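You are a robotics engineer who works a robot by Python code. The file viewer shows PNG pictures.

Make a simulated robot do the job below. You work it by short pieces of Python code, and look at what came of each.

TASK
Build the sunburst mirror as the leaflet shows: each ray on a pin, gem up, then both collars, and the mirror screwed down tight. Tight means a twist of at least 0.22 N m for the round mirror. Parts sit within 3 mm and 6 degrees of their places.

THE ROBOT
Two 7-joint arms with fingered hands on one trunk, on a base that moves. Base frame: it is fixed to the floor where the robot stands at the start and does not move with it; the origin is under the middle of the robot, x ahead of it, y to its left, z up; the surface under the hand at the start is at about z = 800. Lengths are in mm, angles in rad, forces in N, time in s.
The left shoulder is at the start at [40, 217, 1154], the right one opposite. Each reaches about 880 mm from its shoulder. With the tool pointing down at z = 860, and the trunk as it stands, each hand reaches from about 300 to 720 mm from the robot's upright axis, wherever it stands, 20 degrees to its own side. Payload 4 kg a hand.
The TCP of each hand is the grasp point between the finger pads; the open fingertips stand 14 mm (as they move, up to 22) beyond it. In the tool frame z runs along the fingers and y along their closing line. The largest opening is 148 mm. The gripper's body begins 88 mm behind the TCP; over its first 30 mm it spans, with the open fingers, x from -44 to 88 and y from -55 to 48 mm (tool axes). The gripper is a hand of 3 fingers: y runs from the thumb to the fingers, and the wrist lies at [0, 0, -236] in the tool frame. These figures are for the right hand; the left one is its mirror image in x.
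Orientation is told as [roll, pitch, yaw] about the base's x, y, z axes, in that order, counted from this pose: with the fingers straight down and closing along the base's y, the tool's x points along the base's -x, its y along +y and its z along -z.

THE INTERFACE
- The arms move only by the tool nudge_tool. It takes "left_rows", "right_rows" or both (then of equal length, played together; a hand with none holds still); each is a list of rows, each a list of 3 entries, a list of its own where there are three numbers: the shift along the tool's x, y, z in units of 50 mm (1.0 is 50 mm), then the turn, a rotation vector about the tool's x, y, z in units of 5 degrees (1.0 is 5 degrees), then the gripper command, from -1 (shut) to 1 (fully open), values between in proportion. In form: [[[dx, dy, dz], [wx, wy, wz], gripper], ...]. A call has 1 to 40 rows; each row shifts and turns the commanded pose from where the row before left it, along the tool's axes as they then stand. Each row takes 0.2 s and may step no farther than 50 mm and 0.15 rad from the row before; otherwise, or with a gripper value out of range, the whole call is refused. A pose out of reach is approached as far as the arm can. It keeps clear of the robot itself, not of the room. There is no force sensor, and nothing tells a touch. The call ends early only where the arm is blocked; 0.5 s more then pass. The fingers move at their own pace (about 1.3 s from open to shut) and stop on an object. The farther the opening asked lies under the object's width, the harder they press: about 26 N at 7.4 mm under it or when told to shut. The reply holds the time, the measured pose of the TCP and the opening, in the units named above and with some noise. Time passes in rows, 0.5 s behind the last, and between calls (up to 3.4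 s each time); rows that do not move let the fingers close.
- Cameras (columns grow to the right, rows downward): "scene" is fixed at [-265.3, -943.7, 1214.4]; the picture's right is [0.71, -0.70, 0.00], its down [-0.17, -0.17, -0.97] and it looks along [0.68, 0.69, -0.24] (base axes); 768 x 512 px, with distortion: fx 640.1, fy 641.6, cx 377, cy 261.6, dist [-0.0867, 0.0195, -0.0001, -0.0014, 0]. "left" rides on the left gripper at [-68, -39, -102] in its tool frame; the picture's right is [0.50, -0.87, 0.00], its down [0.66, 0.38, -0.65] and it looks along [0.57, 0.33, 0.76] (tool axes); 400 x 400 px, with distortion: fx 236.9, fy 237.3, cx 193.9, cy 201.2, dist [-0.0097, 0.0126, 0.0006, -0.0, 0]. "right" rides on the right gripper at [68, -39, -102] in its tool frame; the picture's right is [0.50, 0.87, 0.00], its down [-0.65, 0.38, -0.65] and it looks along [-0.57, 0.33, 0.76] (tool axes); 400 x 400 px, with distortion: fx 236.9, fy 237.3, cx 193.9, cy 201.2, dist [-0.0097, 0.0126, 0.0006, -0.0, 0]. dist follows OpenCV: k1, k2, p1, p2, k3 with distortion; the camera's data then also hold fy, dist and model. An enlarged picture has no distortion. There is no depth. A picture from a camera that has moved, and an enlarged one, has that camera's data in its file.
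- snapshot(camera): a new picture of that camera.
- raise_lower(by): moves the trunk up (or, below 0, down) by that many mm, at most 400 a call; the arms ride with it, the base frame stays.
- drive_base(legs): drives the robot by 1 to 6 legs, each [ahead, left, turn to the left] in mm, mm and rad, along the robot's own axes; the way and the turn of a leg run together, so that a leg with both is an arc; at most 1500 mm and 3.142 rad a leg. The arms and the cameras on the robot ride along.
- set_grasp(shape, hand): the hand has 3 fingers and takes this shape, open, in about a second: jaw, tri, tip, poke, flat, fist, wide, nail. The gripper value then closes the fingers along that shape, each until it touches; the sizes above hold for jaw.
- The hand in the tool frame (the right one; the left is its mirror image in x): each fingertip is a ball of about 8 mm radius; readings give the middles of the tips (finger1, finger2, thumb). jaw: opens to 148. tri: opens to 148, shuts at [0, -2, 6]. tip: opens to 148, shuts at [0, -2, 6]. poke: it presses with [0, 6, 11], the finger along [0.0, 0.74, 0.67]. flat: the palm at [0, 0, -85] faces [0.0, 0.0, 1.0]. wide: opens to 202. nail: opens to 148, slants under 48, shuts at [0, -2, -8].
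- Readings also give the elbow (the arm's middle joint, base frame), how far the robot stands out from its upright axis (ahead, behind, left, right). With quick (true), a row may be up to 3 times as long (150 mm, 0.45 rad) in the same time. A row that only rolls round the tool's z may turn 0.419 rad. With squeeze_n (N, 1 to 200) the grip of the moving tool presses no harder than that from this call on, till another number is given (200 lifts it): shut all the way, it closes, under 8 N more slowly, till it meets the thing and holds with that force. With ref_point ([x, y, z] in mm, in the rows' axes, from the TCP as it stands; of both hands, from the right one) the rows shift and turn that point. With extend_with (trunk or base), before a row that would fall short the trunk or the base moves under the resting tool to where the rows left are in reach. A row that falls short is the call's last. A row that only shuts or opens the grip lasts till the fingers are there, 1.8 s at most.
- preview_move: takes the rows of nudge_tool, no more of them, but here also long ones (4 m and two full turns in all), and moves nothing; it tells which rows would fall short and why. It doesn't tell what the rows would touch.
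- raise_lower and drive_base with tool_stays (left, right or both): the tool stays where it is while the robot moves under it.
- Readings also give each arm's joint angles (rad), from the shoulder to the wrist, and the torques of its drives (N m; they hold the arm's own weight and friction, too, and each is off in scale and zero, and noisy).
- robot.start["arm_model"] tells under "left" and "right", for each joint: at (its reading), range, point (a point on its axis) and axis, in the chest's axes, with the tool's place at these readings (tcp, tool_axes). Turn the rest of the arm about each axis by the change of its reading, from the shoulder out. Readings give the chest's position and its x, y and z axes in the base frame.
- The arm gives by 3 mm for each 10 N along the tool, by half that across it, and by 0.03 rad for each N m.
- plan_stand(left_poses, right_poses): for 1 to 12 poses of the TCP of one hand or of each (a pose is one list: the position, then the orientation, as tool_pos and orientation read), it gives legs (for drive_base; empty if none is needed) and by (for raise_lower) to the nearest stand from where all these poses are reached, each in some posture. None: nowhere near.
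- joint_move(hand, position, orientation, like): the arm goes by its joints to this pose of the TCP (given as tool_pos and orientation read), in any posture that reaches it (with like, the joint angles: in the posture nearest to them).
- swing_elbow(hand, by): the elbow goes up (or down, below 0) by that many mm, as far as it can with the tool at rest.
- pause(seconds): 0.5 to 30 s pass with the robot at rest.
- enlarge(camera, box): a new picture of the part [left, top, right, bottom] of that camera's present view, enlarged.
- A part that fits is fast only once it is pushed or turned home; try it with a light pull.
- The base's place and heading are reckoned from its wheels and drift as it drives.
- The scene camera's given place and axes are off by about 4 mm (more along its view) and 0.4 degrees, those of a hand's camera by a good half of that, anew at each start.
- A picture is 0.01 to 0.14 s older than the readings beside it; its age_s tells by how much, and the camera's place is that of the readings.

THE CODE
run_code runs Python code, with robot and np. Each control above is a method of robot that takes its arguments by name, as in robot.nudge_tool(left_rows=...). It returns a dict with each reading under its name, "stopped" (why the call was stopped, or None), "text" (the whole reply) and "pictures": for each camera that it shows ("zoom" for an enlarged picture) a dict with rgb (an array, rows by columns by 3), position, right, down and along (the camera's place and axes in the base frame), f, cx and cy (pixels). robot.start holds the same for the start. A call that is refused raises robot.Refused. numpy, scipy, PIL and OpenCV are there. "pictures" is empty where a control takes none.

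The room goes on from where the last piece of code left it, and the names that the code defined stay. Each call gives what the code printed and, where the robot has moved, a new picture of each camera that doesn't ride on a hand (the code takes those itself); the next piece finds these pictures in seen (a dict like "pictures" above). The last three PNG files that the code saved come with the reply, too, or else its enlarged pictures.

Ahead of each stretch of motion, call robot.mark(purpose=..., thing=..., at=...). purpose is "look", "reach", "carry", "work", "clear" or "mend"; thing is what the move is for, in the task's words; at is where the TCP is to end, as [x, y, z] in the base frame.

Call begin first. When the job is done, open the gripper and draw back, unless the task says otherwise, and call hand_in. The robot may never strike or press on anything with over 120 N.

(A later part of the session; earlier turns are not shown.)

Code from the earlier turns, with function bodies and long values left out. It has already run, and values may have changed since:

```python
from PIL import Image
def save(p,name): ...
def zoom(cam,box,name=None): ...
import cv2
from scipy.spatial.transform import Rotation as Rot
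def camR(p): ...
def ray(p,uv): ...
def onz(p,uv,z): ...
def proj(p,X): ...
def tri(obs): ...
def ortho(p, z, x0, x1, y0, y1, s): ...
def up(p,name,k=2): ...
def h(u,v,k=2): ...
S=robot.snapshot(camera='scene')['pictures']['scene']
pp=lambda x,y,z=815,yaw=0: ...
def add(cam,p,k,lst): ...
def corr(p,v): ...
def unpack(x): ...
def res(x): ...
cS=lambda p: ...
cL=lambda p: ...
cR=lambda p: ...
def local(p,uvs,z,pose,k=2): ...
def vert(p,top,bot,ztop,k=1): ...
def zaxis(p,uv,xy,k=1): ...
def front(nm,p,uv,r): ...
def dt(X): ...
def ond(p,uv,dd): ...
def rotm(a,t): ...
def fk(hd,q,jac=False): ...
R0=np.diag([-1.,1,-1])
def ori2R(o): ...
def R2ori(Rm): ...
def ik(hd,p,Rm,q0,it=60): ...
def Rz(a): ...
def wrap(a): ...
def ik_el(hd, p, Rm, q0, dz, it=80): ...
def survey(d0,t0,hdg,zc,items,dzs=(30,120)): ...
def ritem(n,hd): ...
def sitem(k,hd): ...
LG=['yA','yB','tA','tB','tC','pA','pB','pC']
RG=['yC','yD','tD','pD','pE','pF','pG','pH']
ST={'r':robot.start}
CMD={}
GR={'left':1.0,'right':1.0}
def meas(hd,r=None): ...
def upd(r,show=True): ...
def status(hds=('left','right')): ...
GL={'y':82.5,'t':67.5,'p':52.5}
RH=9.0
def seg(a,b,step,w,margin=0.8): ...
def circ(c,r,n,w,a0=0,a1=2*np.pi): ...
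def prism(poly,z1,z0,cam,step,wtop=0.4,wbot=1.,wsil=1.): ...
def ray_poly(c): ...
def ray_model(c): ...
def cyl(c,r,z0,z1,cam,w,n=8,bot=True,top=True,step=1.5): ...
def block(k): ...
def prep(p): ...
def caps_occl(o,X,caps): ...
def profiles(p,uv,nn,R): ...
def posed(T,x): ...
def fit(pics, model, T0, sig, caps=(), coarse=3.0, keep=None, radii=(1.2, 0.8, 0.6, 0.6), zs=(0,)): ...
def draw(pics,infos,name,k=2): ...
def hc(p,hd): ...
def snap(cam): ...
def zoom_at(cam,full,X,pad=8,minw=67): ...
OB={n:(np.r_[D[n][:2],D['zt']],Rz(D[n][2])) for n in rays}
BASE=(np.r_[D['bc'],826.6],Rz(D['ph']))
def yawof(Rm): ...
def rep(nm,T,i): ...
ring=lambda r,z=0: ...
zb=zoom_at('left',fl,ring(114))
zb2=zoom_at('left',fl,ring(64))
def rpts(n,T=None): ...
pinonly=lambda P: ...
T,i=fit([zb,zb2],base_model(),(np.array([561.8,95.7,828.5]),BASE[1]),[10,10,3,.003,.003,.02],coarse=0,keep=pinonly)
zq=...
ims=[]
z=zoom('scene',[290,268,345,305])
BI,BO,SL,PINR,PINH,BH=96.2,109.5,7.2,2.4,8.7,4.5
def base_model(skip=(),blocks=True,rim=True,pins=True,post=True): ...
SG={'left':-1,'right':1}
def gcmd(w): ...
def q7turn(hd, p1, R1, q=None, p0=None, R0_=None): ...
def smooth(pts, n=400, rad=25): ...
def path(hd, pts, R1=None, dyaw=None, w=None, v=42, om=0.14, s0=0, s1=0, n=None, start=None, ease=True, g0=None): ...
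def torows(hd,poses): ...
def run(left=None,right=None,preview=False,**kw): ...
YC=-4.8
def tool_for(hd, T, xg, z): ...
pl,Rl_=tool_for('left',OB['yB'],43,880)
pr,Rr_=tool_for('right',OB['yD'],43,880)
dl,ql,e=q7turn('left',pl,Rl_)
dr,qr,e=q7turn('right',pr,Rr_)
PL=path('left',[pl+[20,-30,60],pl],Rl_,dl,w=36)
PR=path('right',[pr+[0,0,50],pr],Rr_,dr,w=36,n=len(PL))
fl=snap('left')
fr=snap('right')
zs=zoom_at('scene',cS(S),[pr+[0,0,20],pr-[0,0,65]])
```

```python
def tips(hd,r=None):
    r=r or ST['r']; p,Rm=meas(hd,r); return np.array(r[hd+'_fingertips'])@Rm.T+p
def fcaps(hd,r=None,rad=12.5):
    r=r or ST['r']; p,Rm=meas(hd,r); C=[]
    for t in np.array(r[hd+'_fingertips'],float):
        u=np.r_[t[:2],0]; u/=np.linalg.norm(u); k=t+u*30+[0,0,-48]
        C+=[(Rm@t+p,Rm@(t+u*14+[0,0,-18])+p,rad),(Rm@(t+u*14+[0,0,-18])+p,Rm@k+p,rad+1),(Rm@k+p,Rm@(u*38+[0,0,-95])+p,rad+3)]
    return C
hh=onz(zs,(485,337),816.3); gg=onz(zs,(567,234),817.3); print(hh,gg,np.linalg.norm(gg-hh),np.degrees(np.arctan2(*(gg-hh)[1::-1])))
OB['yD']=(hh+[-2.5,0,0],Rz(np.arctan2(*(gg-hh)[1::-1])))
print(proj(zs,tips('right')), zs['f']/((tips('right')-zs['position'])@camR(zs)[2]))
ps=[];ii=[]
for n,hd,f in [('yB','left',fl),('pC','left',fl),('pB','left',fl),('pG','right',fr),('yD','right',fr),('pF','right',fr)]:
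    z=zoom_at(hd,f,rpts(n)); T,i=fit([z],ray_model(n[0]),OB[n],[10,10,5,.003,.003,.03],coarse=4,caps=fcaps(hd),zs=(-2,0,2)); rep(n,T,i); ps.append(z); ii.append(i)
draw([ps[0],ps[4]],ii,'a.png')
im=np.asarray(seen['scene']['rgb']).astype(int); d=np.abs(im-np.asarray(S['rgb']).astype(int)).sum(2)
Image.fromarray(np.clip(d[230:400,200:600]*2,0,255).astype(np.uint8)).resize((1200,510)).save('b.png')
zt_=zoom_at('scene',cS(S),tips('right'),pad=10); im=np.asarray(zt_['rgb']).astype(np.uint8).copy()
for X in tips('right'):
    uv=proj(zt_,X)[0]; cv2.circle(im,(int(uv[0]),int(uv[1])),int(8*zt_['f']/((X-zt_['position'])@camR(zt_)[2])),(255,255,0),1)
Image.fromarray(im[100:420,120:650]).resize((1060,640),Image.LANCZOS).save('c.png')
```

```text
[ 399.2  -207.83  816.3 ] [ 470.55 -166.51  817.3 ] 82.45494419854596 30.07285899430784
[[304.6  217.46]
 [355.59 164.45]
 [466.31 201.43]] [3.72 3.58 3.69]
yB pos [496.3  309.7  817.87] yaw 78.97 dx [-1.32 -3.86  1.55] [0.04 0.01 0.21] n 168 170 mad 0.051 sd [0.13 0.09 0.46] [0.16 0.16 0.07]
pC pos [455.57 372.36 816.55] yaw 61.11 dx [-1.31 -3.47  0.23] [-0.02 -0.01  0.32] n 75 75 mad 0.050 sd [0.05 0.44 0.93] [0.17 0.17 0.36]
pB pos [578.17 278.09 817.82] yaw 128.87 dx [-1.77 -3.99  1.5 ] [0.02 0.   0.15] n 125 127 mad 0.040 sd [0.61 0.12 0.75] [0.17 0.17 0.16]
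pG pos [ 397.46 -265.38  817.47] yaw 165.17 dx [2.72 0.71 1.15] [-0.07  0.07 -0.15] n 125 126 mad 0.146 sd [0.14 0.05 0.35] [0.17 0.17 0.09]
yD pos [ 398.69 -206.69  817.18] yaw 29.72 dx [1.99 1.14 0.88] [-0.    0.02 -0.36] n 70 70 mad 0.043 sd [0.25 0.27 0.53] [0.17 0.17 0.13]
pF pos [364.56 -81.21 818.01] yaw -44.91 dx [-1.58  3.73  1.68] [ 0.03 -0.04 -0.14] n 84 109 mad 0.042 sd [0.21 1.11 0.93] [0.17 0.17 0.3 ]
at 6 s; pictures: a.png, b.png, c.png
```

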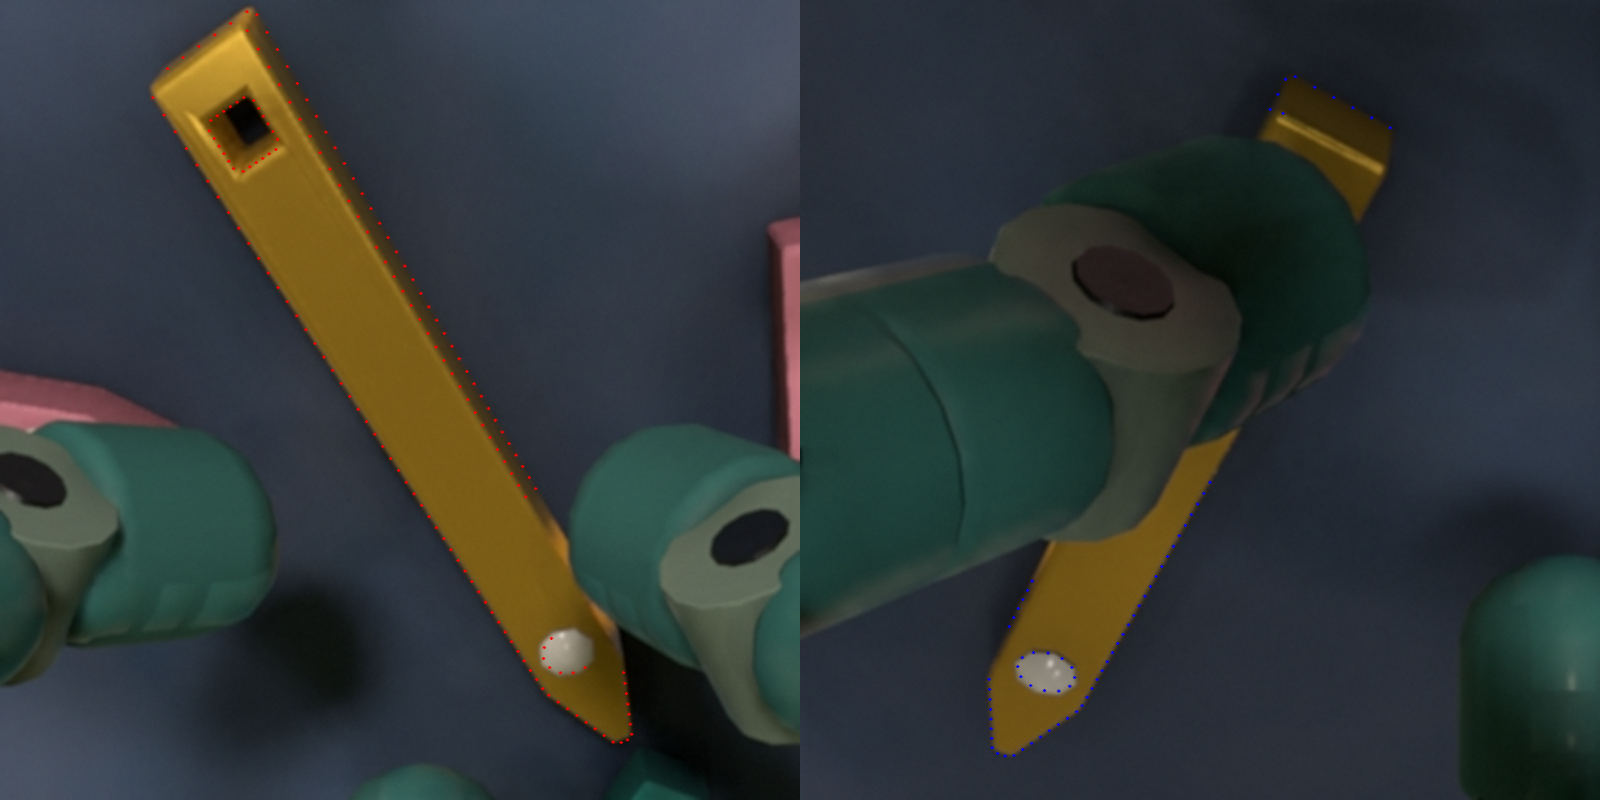

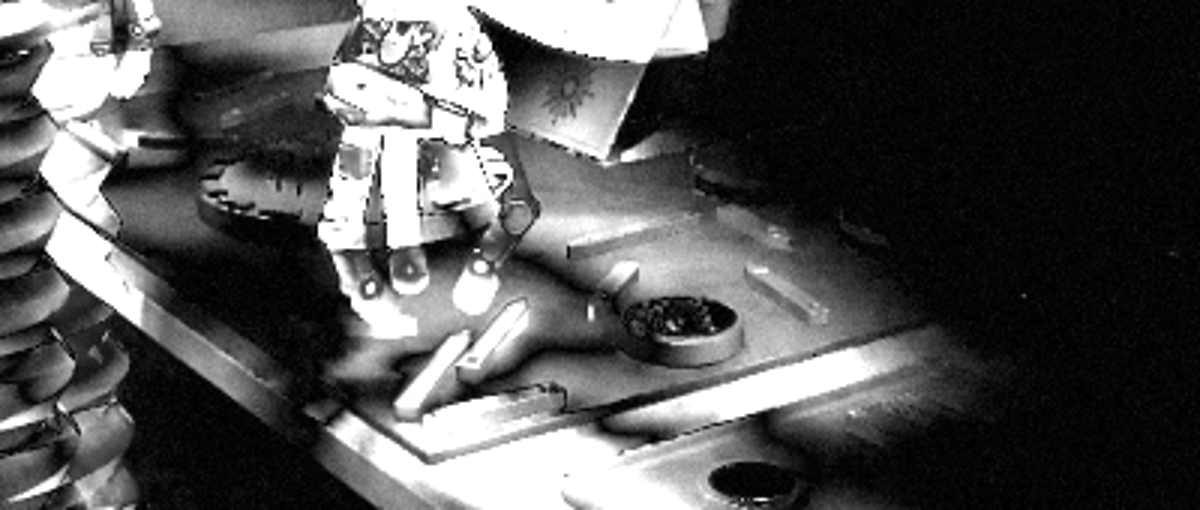

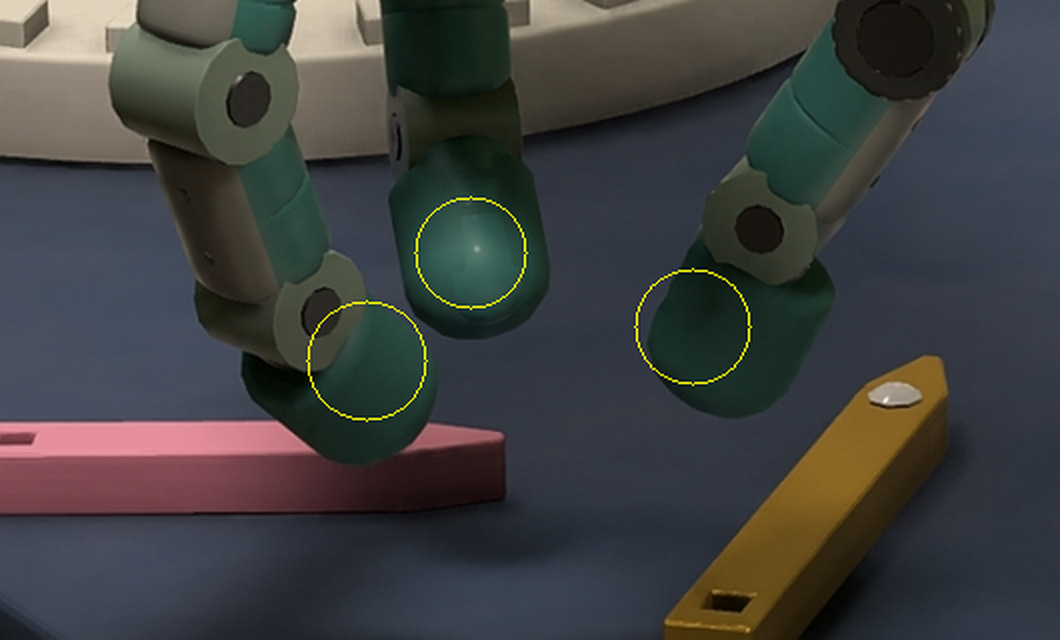

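```python
ims=[]; ZT={}
for hd,f in(('left',fl),('right',fr)):
    z=zoom_at(hd,f,tips(hd),pad=28); ZT[hd]=z; im=cv2.resize(np.asarray(z['rgb']).astype(np.uint8),None,fx=2,fy=2,interpolation=cv2.INTER_CUBIC)
    im=(np.sqrt(im/255.)*255).astype(np.uint8)
    for pz,col in((z,(255,255,0)),(z['raw'],(255,0,0))):
        for X in tips(hd):
            o=np.array(pz['position']); d=(X-o)/np.linalg.norm(X-o); a=np.cross(d,[0,0,1]); a/=np.linalg.norm(a); b=np.cross(d,a)
            uv=proj(pz,[X+10*(a*np.cos(t)+b*np.sin(t)) for t in np.linspace(0,6.28,40)])
            for u in uv: cv2.circle(im,(int(u[0]*2+.5),int(u[1]*2+.5)),1,col,-1)
    ims.append(im)
Image.fromarray(np.hstack(ims)).save('a.png')
```

```text
at 6 s; pictures: a.png
```

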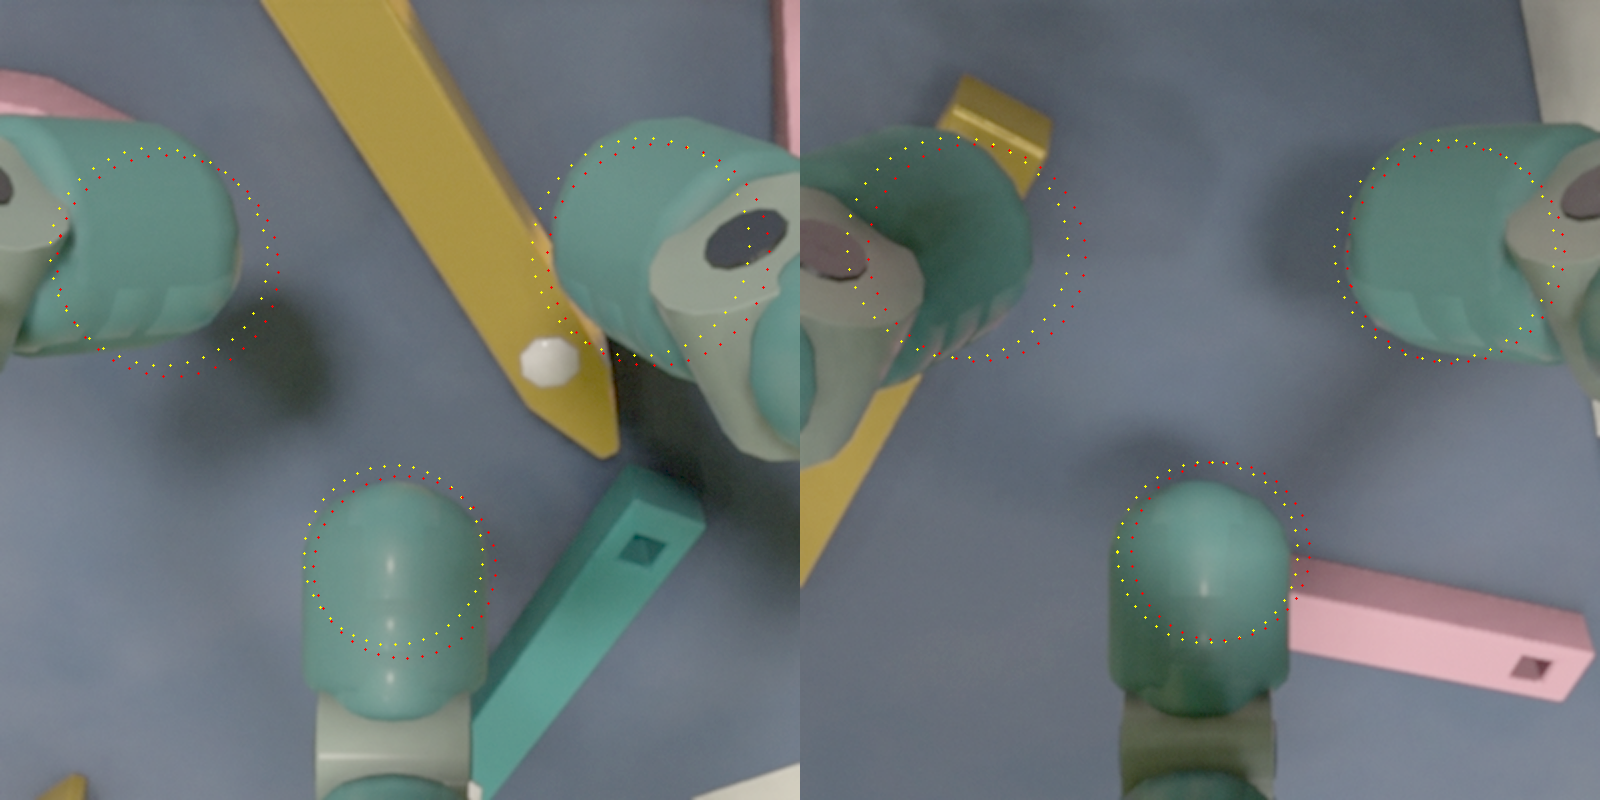

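```python
def aim(hd,p,Rm):
    pm,Rq=meas(hd); return np.array(p)-pm+CMD[hd][0], Rm@Rq.T@CMD[hd][1]
def see_ray(n,hd,f=None,coarse=4,show=None):
    f=f or snap(hd); z=zoom_at(hd,f,rpts(n)); T0=(np.r_[OB[n][0][:2],ZT0[hd]],Rz(yawof(OB[n][1])))
    T,i=fit([z],ray_model(n[0]),T0,[10,10,.7,.003,.003,.03],coarse=coarse,caps=fcaps(hd)); rep(n,T,i)
    if show: draw([z],[i],show)
    return T,i
ZT0={'left':817.7,'right':817.4}
OB['yB']=see_ray('yB','left',fl,5)[0]; OB['yD']=see_ray('yD','right',fr)[0]
pl,Rl_=aim('left',*tool_for('left',OB['yB'],43,829)); pr,Rr_=aim('right',*tool_for('right',OB['yD'],43,829))
PR=path('right',[pr+[0,0,30],pr],Rr_,v=22,s1=15); PL=path('left',[pl+[0,0,25],pl],Rl_,v=22,s1=15,n=len(PR))
robot.mark(purpose='reach',thing='yellow rays',at=pr.tolist())
run(PL,PR); status()
fl=snap('left'); fr=snap('right')
Tl,il=see_ray('yB','left',fl); Tr,ir=see_ray('yD','right',fr); draw([il['S'][0]['p'],ir['S'][0]['p']],[il,ir],'a.png')
def intool(hd,T):
    p,Rm=meas(hd); return Rm.T@(T[0]-p),Rm.T@T[1]
for hd,T in(('left',Tl),('right',Tr)): t,Rm=intool(hd,T); print(hd,t,Rm[:,0])
zs=zoom_at('scene',cS(S),tips('right'),pad=10); im=np.asarray(zs['rgb']).astype(np.uint8); Image.fromarray((np.sqrt(im[100:420,120:650]/255.)*255).astype(np.uint8)).resize((1060,640),Image.LANCZOS).save('b.png')
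```

```text
yB pos [496.32 309.71 817.8 ] yaw 78.96 dx [-1.3  -3.85  0.1 ] [0.05 0.01 0.2 ] n 168 170 mad 0.050 sd [0.12 0.09 0.38] [0.16 0.16 0.07]
yD pos [ 398.66 -206.71  817.26] yaw 29.72 dx [ 1.96  1.11 -0.14] [-0.01  0.04 -0.35] n 70 70 mad 0.045 sd [0.22 0.23 0.42] [0.16 0.15 0.13]
left pos [511.3 352.3 828.6] ori [   0.11    0.29 -100.78] w 35.5 q [ 1.68  1.18 -2.04  2.23 -2.21  1.49 -2.5 ] elb [ 277.  658. 1157.]
    err [-2.18 -0.11  1.2 ] [ 0.2  -0.16  0.25] tips [[-21.7, 13.2, 5.5], [21.8, 13.7, 5.4], [0.0, -25.9, 6.0]]
right pos [ 434.3 -181.7  830. ] ori [ 0.17 -0.46 29.68] w 35.7 q [ 1.26  0.86 -1.5   2.2  -2.44  1.89  1.6 ] elb [ 366. -362. 1079.]
    err [-0.22  0.98  1.8 ] [ 0.19 -0.09 -0.17] tips [[21.9, 12.9, 5.8], [-22.1, 13.1, 5.5], [-0.1, -25.8, 5.7]]
t 7.8 base [88.9, 95.1, -0.188] chest [98.2, 95.1, 1154.5]
yB pos [497.46 309.69 818.22] yaw 79.04 dx [ 1.13 -0.03  0.52] [ 0.16 -0.04  0.08] n 193 193 mad 0.054 sd [0.12 0.09 0.31] [0.15 0.16 0.07]
yD pos [ 399.09 -207.45  818.05] yaw 29.79 dx [ 0.43 -0.73  0.65] [ 0.02 -0.03  0.07] n 202 202 mad 0.067 sd [0.06 0.12 0.31] [0.16 0.15 0.07]
left [-44.5   -5.65  10.15] [1. 0. 0.]
right [43.43 -4.97 11.59] [-1.    0.    0.01]
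at 8 s; pictures: scene, a.png, b.png
```

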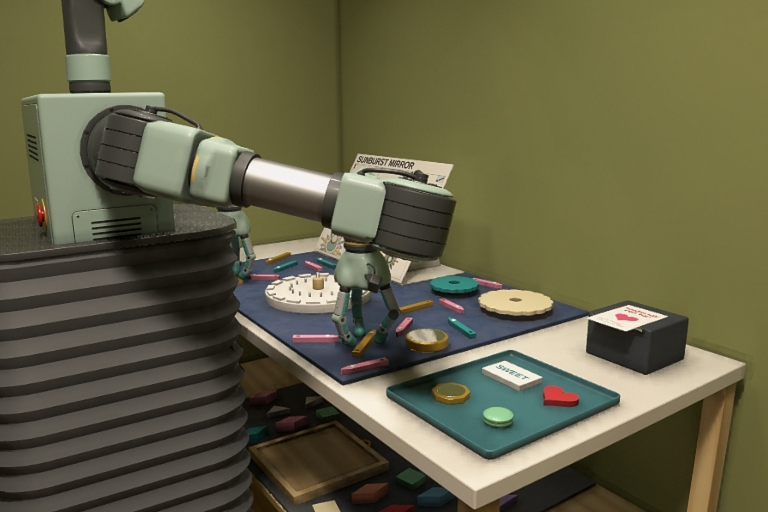

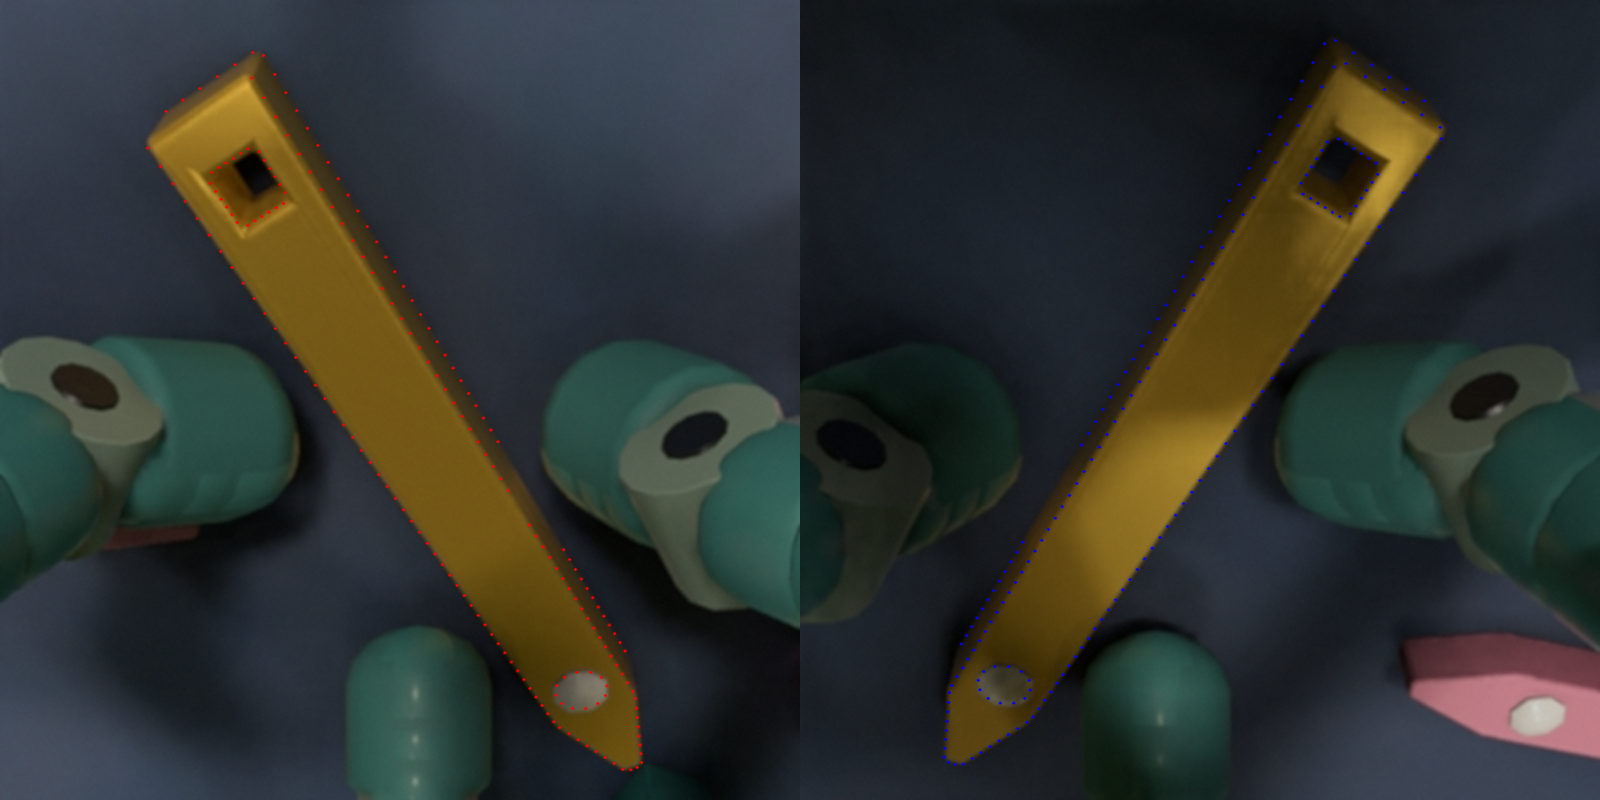

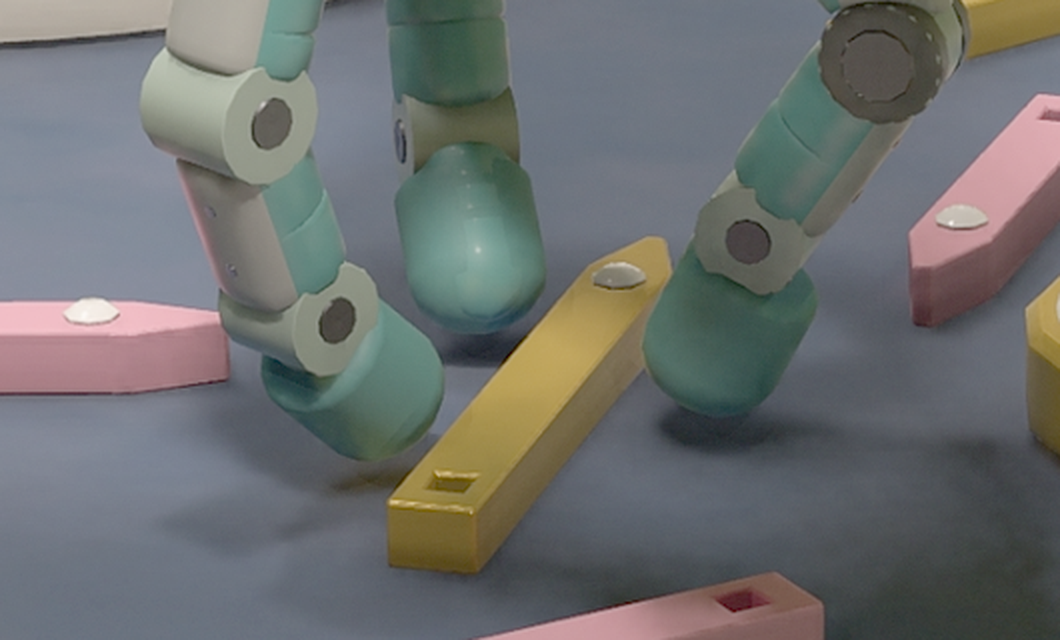

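```python
def down_to(hd,T,ztool,xg):
    p,Rm=tool_for(hd,T,xg,T[0][2]+ztool); return aim(hd,p,Rm)
pl,Rl_=down_to('left',Tl,8.5,44); pr,Rr_=down_to('right',Tr,8.6,43)
print(pl-CMD['left'][0],pr-CMD['right'][0])
run([(pl,Rl_,GR['left'])],[(pr,Rr_,GR['right'])]); status()
fl=snap('left'); fr=snap('right')
OB['yB']=Tl; OB['yD']=Tr; ZT0={'left':818.3,'right':818.2}
Tl,il=see_ray('yB','left',fl,1.5); Tr,ir=see_ray('yD','right',fr,1.5)
for hd,T in(('left',Tl),('right',Tr)): t,Rm=intool(hd,T); print(hd,t,Rm[:,0])
def scenez(X,name,crop=(100,420,120,650)):
    zs=zoom_at('scene',cS(S),X,pad=10); im=np.asarray(zs['rgb']).astype(np.uint8)[crop[0]:crop[1],crop[2]:crop[3]]
    Image.fromarray((np.sqrt(im/255.)*255).astype(np.uint8)).resize((im.shape[1]*2,im.shape[0]*2),Image.LANCZOS).save(name); return zs
scenez(tips('right'),'a.png')
run([(pl,Rl_,-1)],[(pr,Rr_,-1)],squeeze_n=8); status()
fl=snap('left'); fr=snap('right')
Tl,il=see_ray('yB','left',fl,3); Tr,ir=see_ray('yD','right',fr,3); draw([il['S'][0]['p'],ir['S'][0]['p']],[il,ir],'b.png')
for hd,T in(('left',Tl),('right',Tr)): t,Rm=intool(hd,T); print(hd,t,Rm[:,0])
scenez(tips('right'),'c.png');
```

```text
[-0.77 -0.33 -1.88] [-0.27 -0.22 -3.35]
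left pos [509.9 352.  826.1] ori [  -0.23   -0.17 -101.3 ] w 35.5 q [ 1.67  1.19 -2.04  2.22 -2.2   1.49 -2.52] elb [ 276.  661. 1158.]
    err [-2.81 -0.08  0.58] [ 0.08  0.1  -0.1 ] tips [[-21.7, 13.2, 5.5], [21.8, 13.7, 5.4], [0.0, -25.9, 6.0]]
right pos [ 433.6 -180.8  827.2] ori [-0.11  0.06 29.68] w 35.7 q [ 1.26  0.85 -1.5   2.2  -2.44  1.89  1.59] elb [ 366. -361. 1078.]
    err [-0.65  2.1   2.35] [ 0.06 -0.1  -0.28] tips [[21.9, 12.9, 5.8], [-22.1, 13.1, 5.5], [-0.1, -25.8, 5.7]]
t 8.5 base [88.9, 95.1, -0.188] chest [98.2, 95.0, 1154.5]
yB pos [497.05 308.86 818.37] yaw 78.94 dx [-0.41 -0.83  0.07] [ 0.11 -0.05 -0.11] n 189 189 mad 0.068 sd [0.12 0.09 0.32] [0.15 0.16 0.07]
yD pos [ 398.14 -207.96  818.01] yaw 29.82 dx [-0.96 -0.52 -0.19] [-0.02  0.04  0.04] n 198 198 mad 0.067 sd [0.06 0.12 0.31] [0.16 0.15 0.07]
left [-44.8   -4.12   7.88] [ 1.   -0.   -0.01]
right [44.25 -6.02  9.24] [-1.  0. -0.]
left pos [509.7 351.4 827.7] ori [  -0.23   -0.17 -101.3 ] w 10.0 q [ 1.67  1.19 -2.04  2.22 -2.2   1.49 -2.52] elb [ 272.  657. 1159.]
    err [-3.01 -0.68  2.18] [ 0.08  0.1  -0.1 ] tips [[-8.7, 6.0, 5.6], [7.9, 6.4, 6.1], [-0.5, -18.9, 6.9]]
right pos [ 434.3 -181.7  827.3] ori [-0.11  0.06 29.68] w 9.6 q [ 1.26  0.85 -1.5   2.2  -2.44  1.89  1.6 ] elb [ 366. -361. 1078.]
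    err [0.05 1.2  2.45] [ 0.06 -0.1  -0.28] tips [[6.2, 5.0, 7.1], [-6.7, 5.1, 6.7], [-0.2, -20.5, 6.5]]
t 9.9 base [88.9, 95.1, -0.188] chest [97.9, 95.1, 1154.5]
yB pos [494.54 309.26 818.31] yaw 78.57 dx [-2.92 -0.43  0.01] [ 0.11  0.   -0.48] n 150 150 mad 0.085 sd [0.12 0.09 0.32] [0.15 0.16 0.07]
yD pos [ 399.84 -210.38  818.32] yaw 29.78 dx [ 0.75 -2.94  0.12] [-0.02  0.01 -0.  ] n 158 158 mad 0.071 sd [0.06 0.12 0.32] [0.16 0.15 0.07]
left [-44.26  -6.58   9.55] [ 1.  0. -0.]
right [44.13 -7.84  9.04] [-1.  0. -0.]
at 10 s; pictures: scene, a.png, b.png, c.png
```

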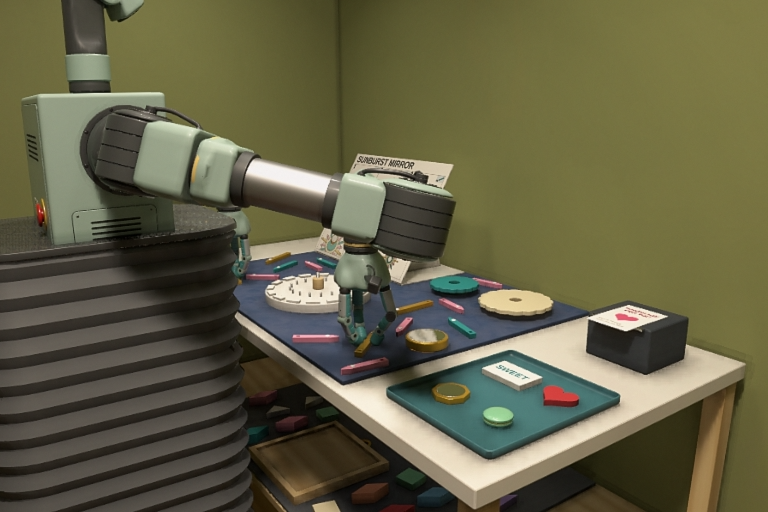

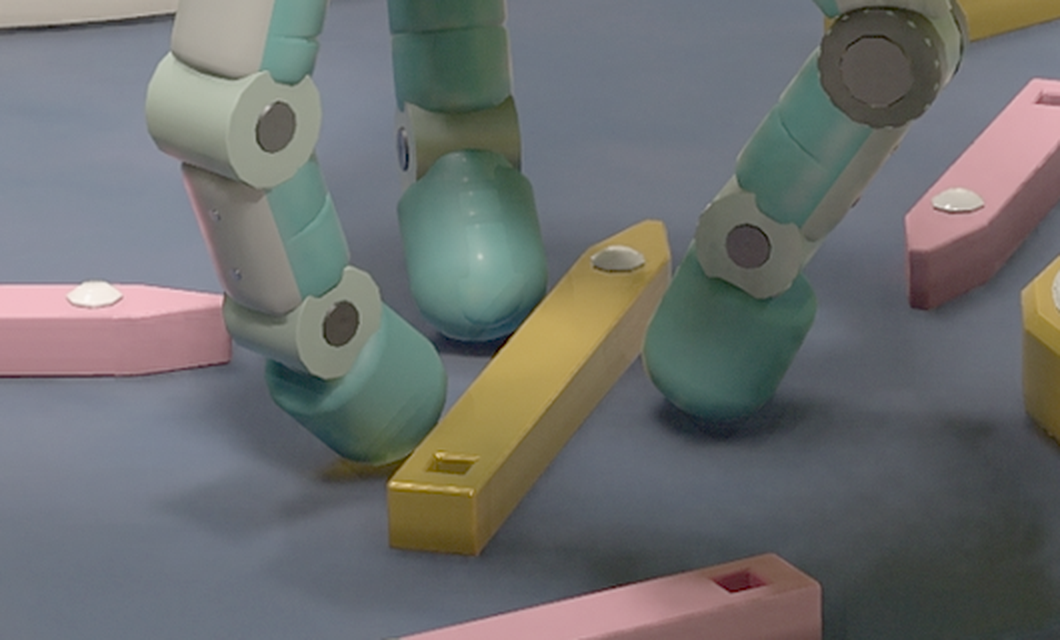

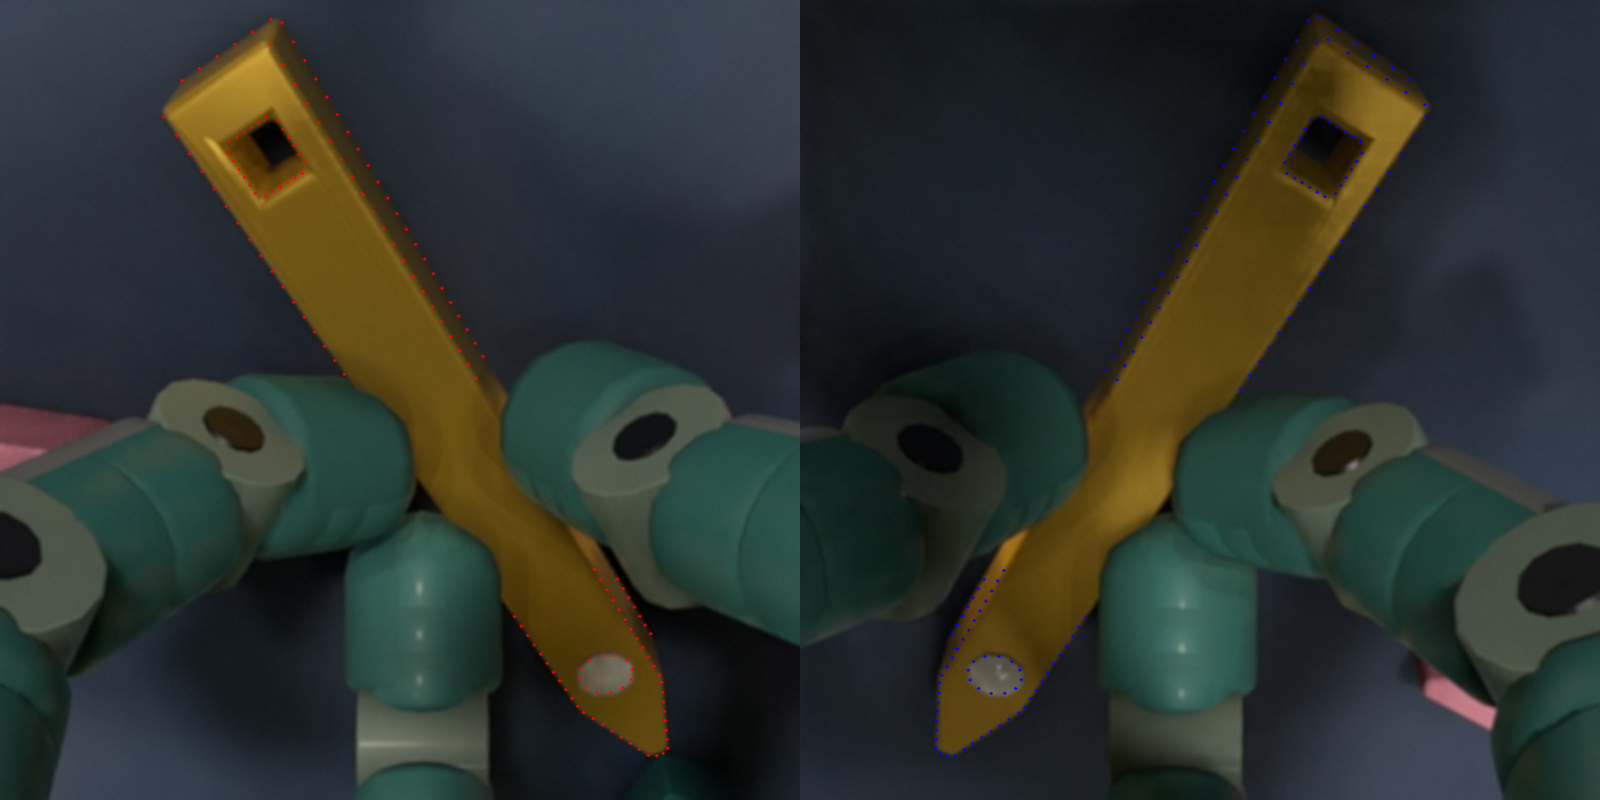

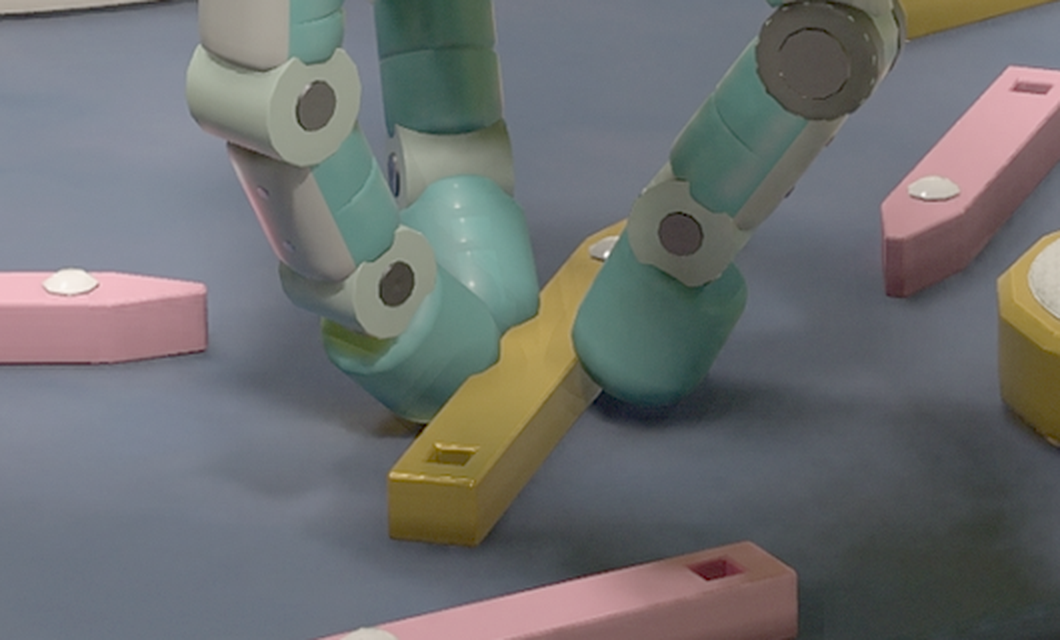

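```python
HELD={'left':intool('left',Tl),'right':intool('right',Tr)}
BASE=(np.array([561.,94.5,828.5]),Rz(np.radians(-11.1)))
def seat(k,gap,B=None):
    B=B or BASE; a=yawof(B[1])+k*np.pi/8
    return B[0]+[60*np.cos(a),60*np.sin(a),RH+gap],Rz(a)
def tool_at(hd,T,level=False):
    t,Rm=HELD[hd]; Rt=T[1]@Rm.T
    if level: Rt=Rz(yawof(Rt@R0.T))@R0
    return T[0]-Rt@t,Rt
pl,Rl_=aim('left',*tool_at('left',seat(4,8.7+9),True)); dl,ql,e=q7turn('left',pl,Rl_); print(np.degrees(dl),ql,e)
c=CMD['left'][0]; cr=CMD['right'][0]
PL=[(c+[0,0,3],CMD['left'][1],-1),(c+[0,0,10],CMD['left'][1],-1)]
PL+=path('left',[np.r_[c[:2],pl[2]+8],pl+[0,0,8],pl],Rl_,dl,v=32,start=PL[-1][:2],s0=15,s1=10)
PR=[(cr+[0,0,z],CMD['right'][1],-1) for z in (3,10,20,30,37,40)]
robot.mark(purpose='carry',thing='yellow ray',at=pl.tolist())
run(PL,PR); status()
fl=snap('left'); fr=snap('right'); up(fl,'a.png'); up(fr,'b.png')
scenez(tips('right'),'c.png',(100,450,120,650));
```

```text
0.4259998451188278 [ 1.74  0.67 -2.01  1.88 -1.96  1.44 -2.38] 0.0009701930142350879
left pos [587.3 196.9 863.3] ori [   0.46   -0.11 -100.78] w 7.9 q [ 1.66  0.71 -1.88  1.93 -2.06  1.56 -2.38] elb [ 409.  547. 1171.]
    err [-3.14  0.64  0.73] [-0.12 -0.33  0.09] tips [[-5.7, 3.9, 4.9], [6.1, 3.0, 4.5], [0.3, -13.3, 4.8]]
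right pos [ 432.7 -182.8  866. ] ori [-0.06 -0.06 29.68] w 10.1 q [ 1.35  0.86 -1.47  2.23 -2.38  1.96  1.58] elb [ 372. -362. 1102.]
    err [-1.55  0.1   1.15] [ 0.16 -0.17 -0.28] tips [[6.1, 1.6, 4.6], [-5.9, 1.5, 5.0], [-0.8, -14.7, 4.8]]
t 13.4 base [88.9, 95.1, -0.188] chest [99.0, 94.6, 1153.5]
at 13 s; pictures: scene, a.png, b.png, c.png
```

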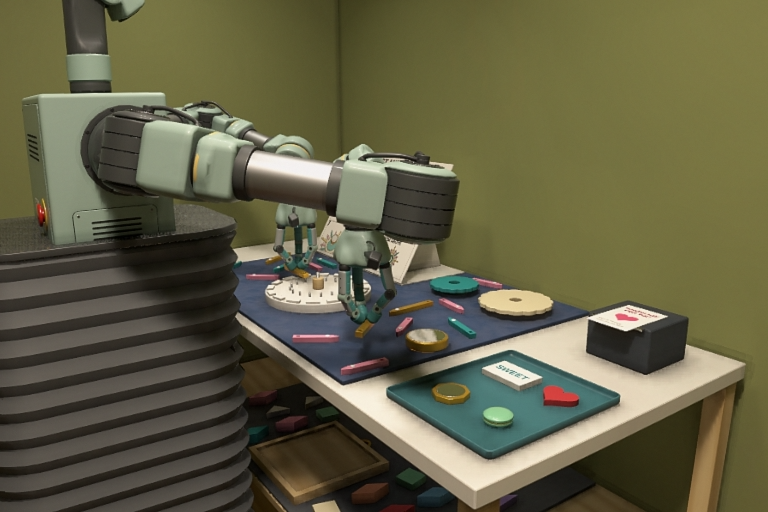

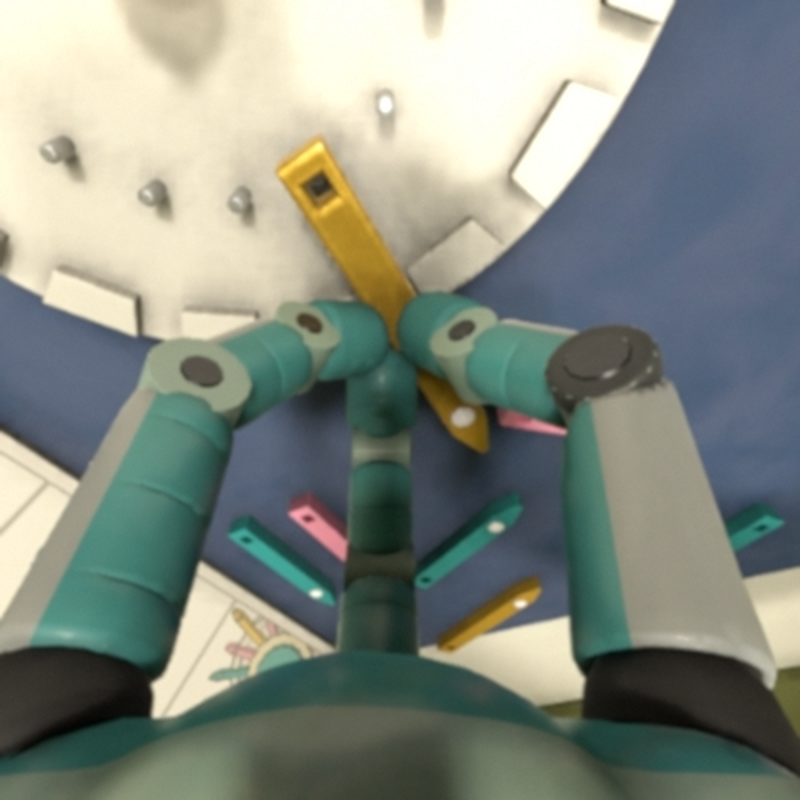

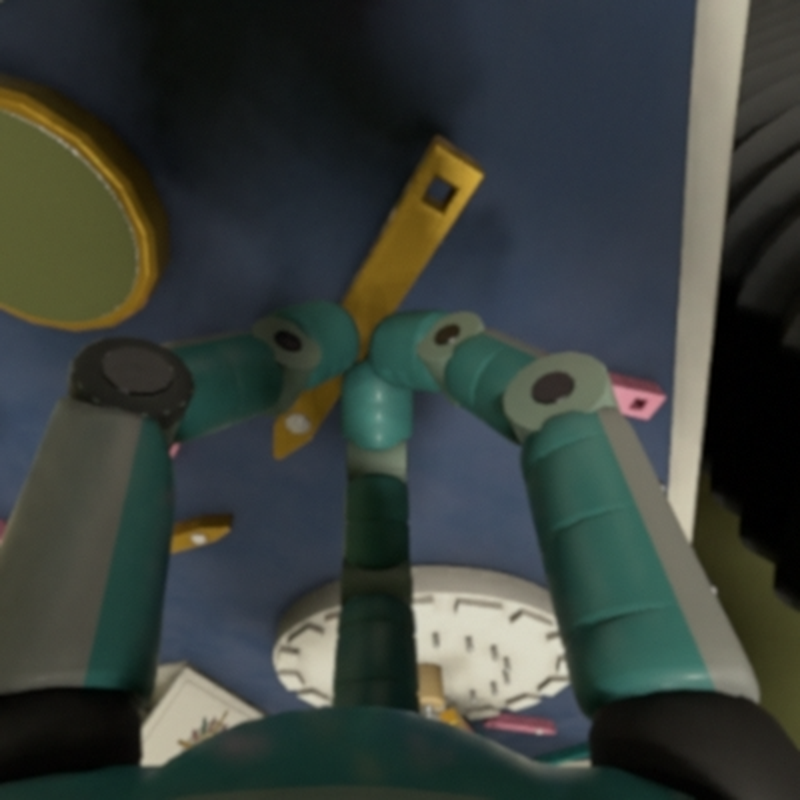

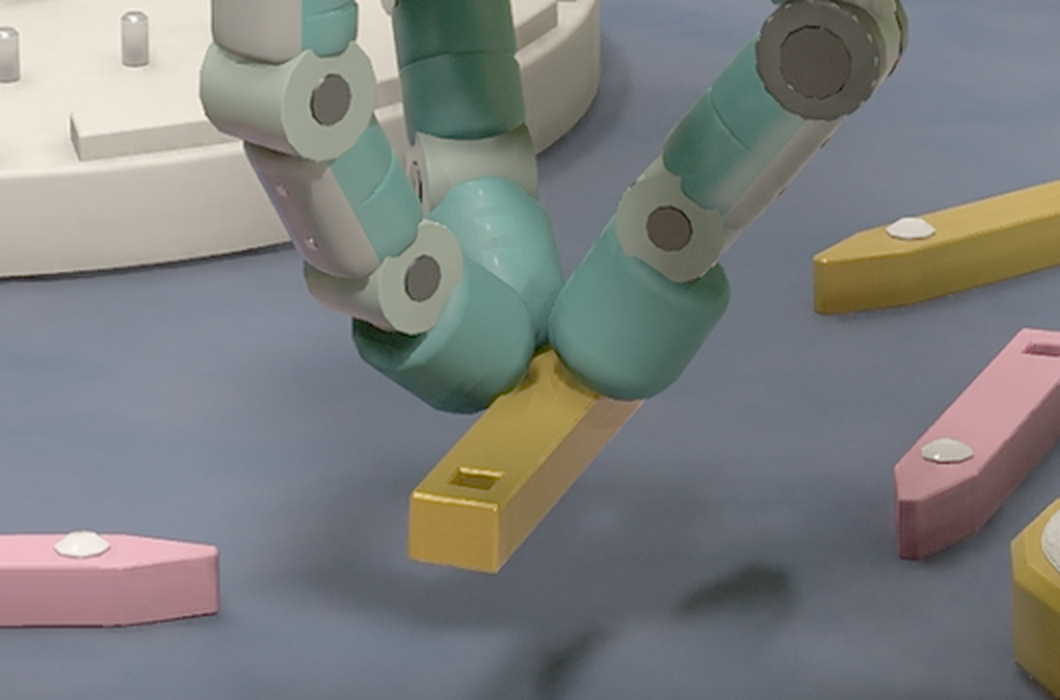

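```python
def tow(hd,Tt):
    p,Rm=meas(hd); return p+Rm@Tt[0],Rm@Tt[1]
def eul(Rm): return np.degrees(Rot.from_matrix(Rm).as_euler('ZYX'))
def see_held(n,hd,f,coarse=2.1,zs=(0,),sig=(5,5,5,.05,.05,.05)):
    T0=tow(hd,HELD[hd]); X=rpts(n,T0); g=GL[n[0]]
    loc=lambda P:np.array(P,float)@T0[1].T+T0[0]
    z1=zoom_at(hd,f,loc([[x,y,z] for x in(-10,25) for y in(-8,8) for z in(0,-9)]),pad=10); z2=zoom_at(hd,f,loc([[x,y,z] for x in(g-10,g+21) for y in(-8,8) for z in(0,-9)]),pad=10)
    T,i=fit([z1,z2],ray_model(n[0]),T0,sig,coarse=coarse,caps=fcaps(hd),zs=zs,radii=(1.5,1.0,.7,.5,.4)); rep('held '+n,T,i)
    HELD[hd]=intool(hd,T); print('   in tool',HELD[hd][0],'ypr',eul(T[1])); return T,i,[z1,z2]
for hd in HELD: HELD[hd]=(HELD[hd][0]+[0,2 if hd=='left' else 1,6.5],HELD[hd][1])
Tl,il,zl=see_held('yB','left',fl,coarse=3.6,zs=(-2,0,2)); draw(zl,[il],'a.png')
Tr,ir,zr=see_held('yD','right',fr,coarse=3.6,zs=(-2,0,2)); draw(zr,[ir],'b.png')
PLACED={}
def raycaps(n,T,r=8.):
    g=GL[n[0]]; return [(T[0]+T[1]@[-4,0,-4.5],T[0]+T[1]@[g+15,0,-4.5],r+.8)]
def see_base(hd,f,k,held=None,coarse=2.4,sig=(5,5,3,.004,.004,.02)):
    B=BASE; pt=lambda kk,r,z:B[0]+B[1]@[r*np.cos(kk*np.pi/8),r*np.sin(kk*np.pi/8),z]
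    s=-SG[hd]
    pics=[zoom_at(hd,f,[pt(k+j,60,z) for j in js for z in(0,9)],pad=10) for js in((0,s,2*s),(0,-s),(-s,-2*s,-3*s))]
    pics+=[zoom_at(hd,f,[pt(k+j*s,r,4) for j in js for r in(94,112)],pad=5) for js in((0.1,1.9),(-1.1,-2.9))]
    caps=fcaps(hd)+sum([raycaps(n,seat(kk,0)) for kk,n in PLACED.items()],[])+(raycaps(*held) if held else [])
    T,i=fit(pics,base_model(skip=list(PLACED)),B,sig,coarse=coarse,caps=caps,zs=(-1.5,0,1.5) if coarse>2 else (0,),radii=(1.0,.7,.5,.4)); rep('base',T,i); return T,i,pics
Tb,ib,zb=see_base('left',fl,4,('yB',Tl),coarse=3.6); draw(zb,[ib],'c.png',1)
def rel(T,B,k):
    s=seat(k,0,B); a=k*np.pi/8; Rs=B[1]@Rz(a); o=B[0]+Rs@[60,0,0]
    hb=Rs.T@(T[0]+T[1]@[0,0,-RH]-o); sb=Rs.T@(T[0]+T[1]@[43,0,-RH]-o); e=eul(Rs.T@T[1])
    print('   hole foot vs pin (rad,lat,up)',hb,' at slot (lat,up)',sb[1:],' ypr',e); return hb,sb,e
rel(Tl,Tb,4);
```

```text
held yB pos [570.28 156.71 845.77] yaw 79.29 dx [-4.36  2.49 -1.53] [-1.16 -9.73  0.11] n 88 97 mad 0.063 sd [0.3  0.12 0.88] [0.53 0.76 0.11]
   in tool [-42.63  -9.34  17.54] ypr [ 79.29  -0.85 -10.44]
held yD pos [ 400.4  -213.36  854.59] yaw 29.97 dx [ 2.63 -2.76  4.17] [2.73 2.17 0.18] n 107 107 mad 0.084 sd [0.06 0.21 0.7 ] [0.65 0.56 0.09]
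   in tool [ 43.21 -10.54  11.38] ypr [29.97  0.42  3.49]
base pos [558.97  93.88 828.92] yaw -11.09 dx [-2.03 -0.62  0.42] [-0.27  0.14  0.01] n 287 309 mad 0.119 sd [0.06 0.04 0.22] [0.15 0.11 0.05]
   hole foot vs pin (rad,lat,up) [ 3.93 -0.63  8.32]  at slot (lat,up) [-0.35  9.18]  ypr [  0.38  -1.14 -10.52]
at 13 s; pictures: a.png, b.png, c.png
```

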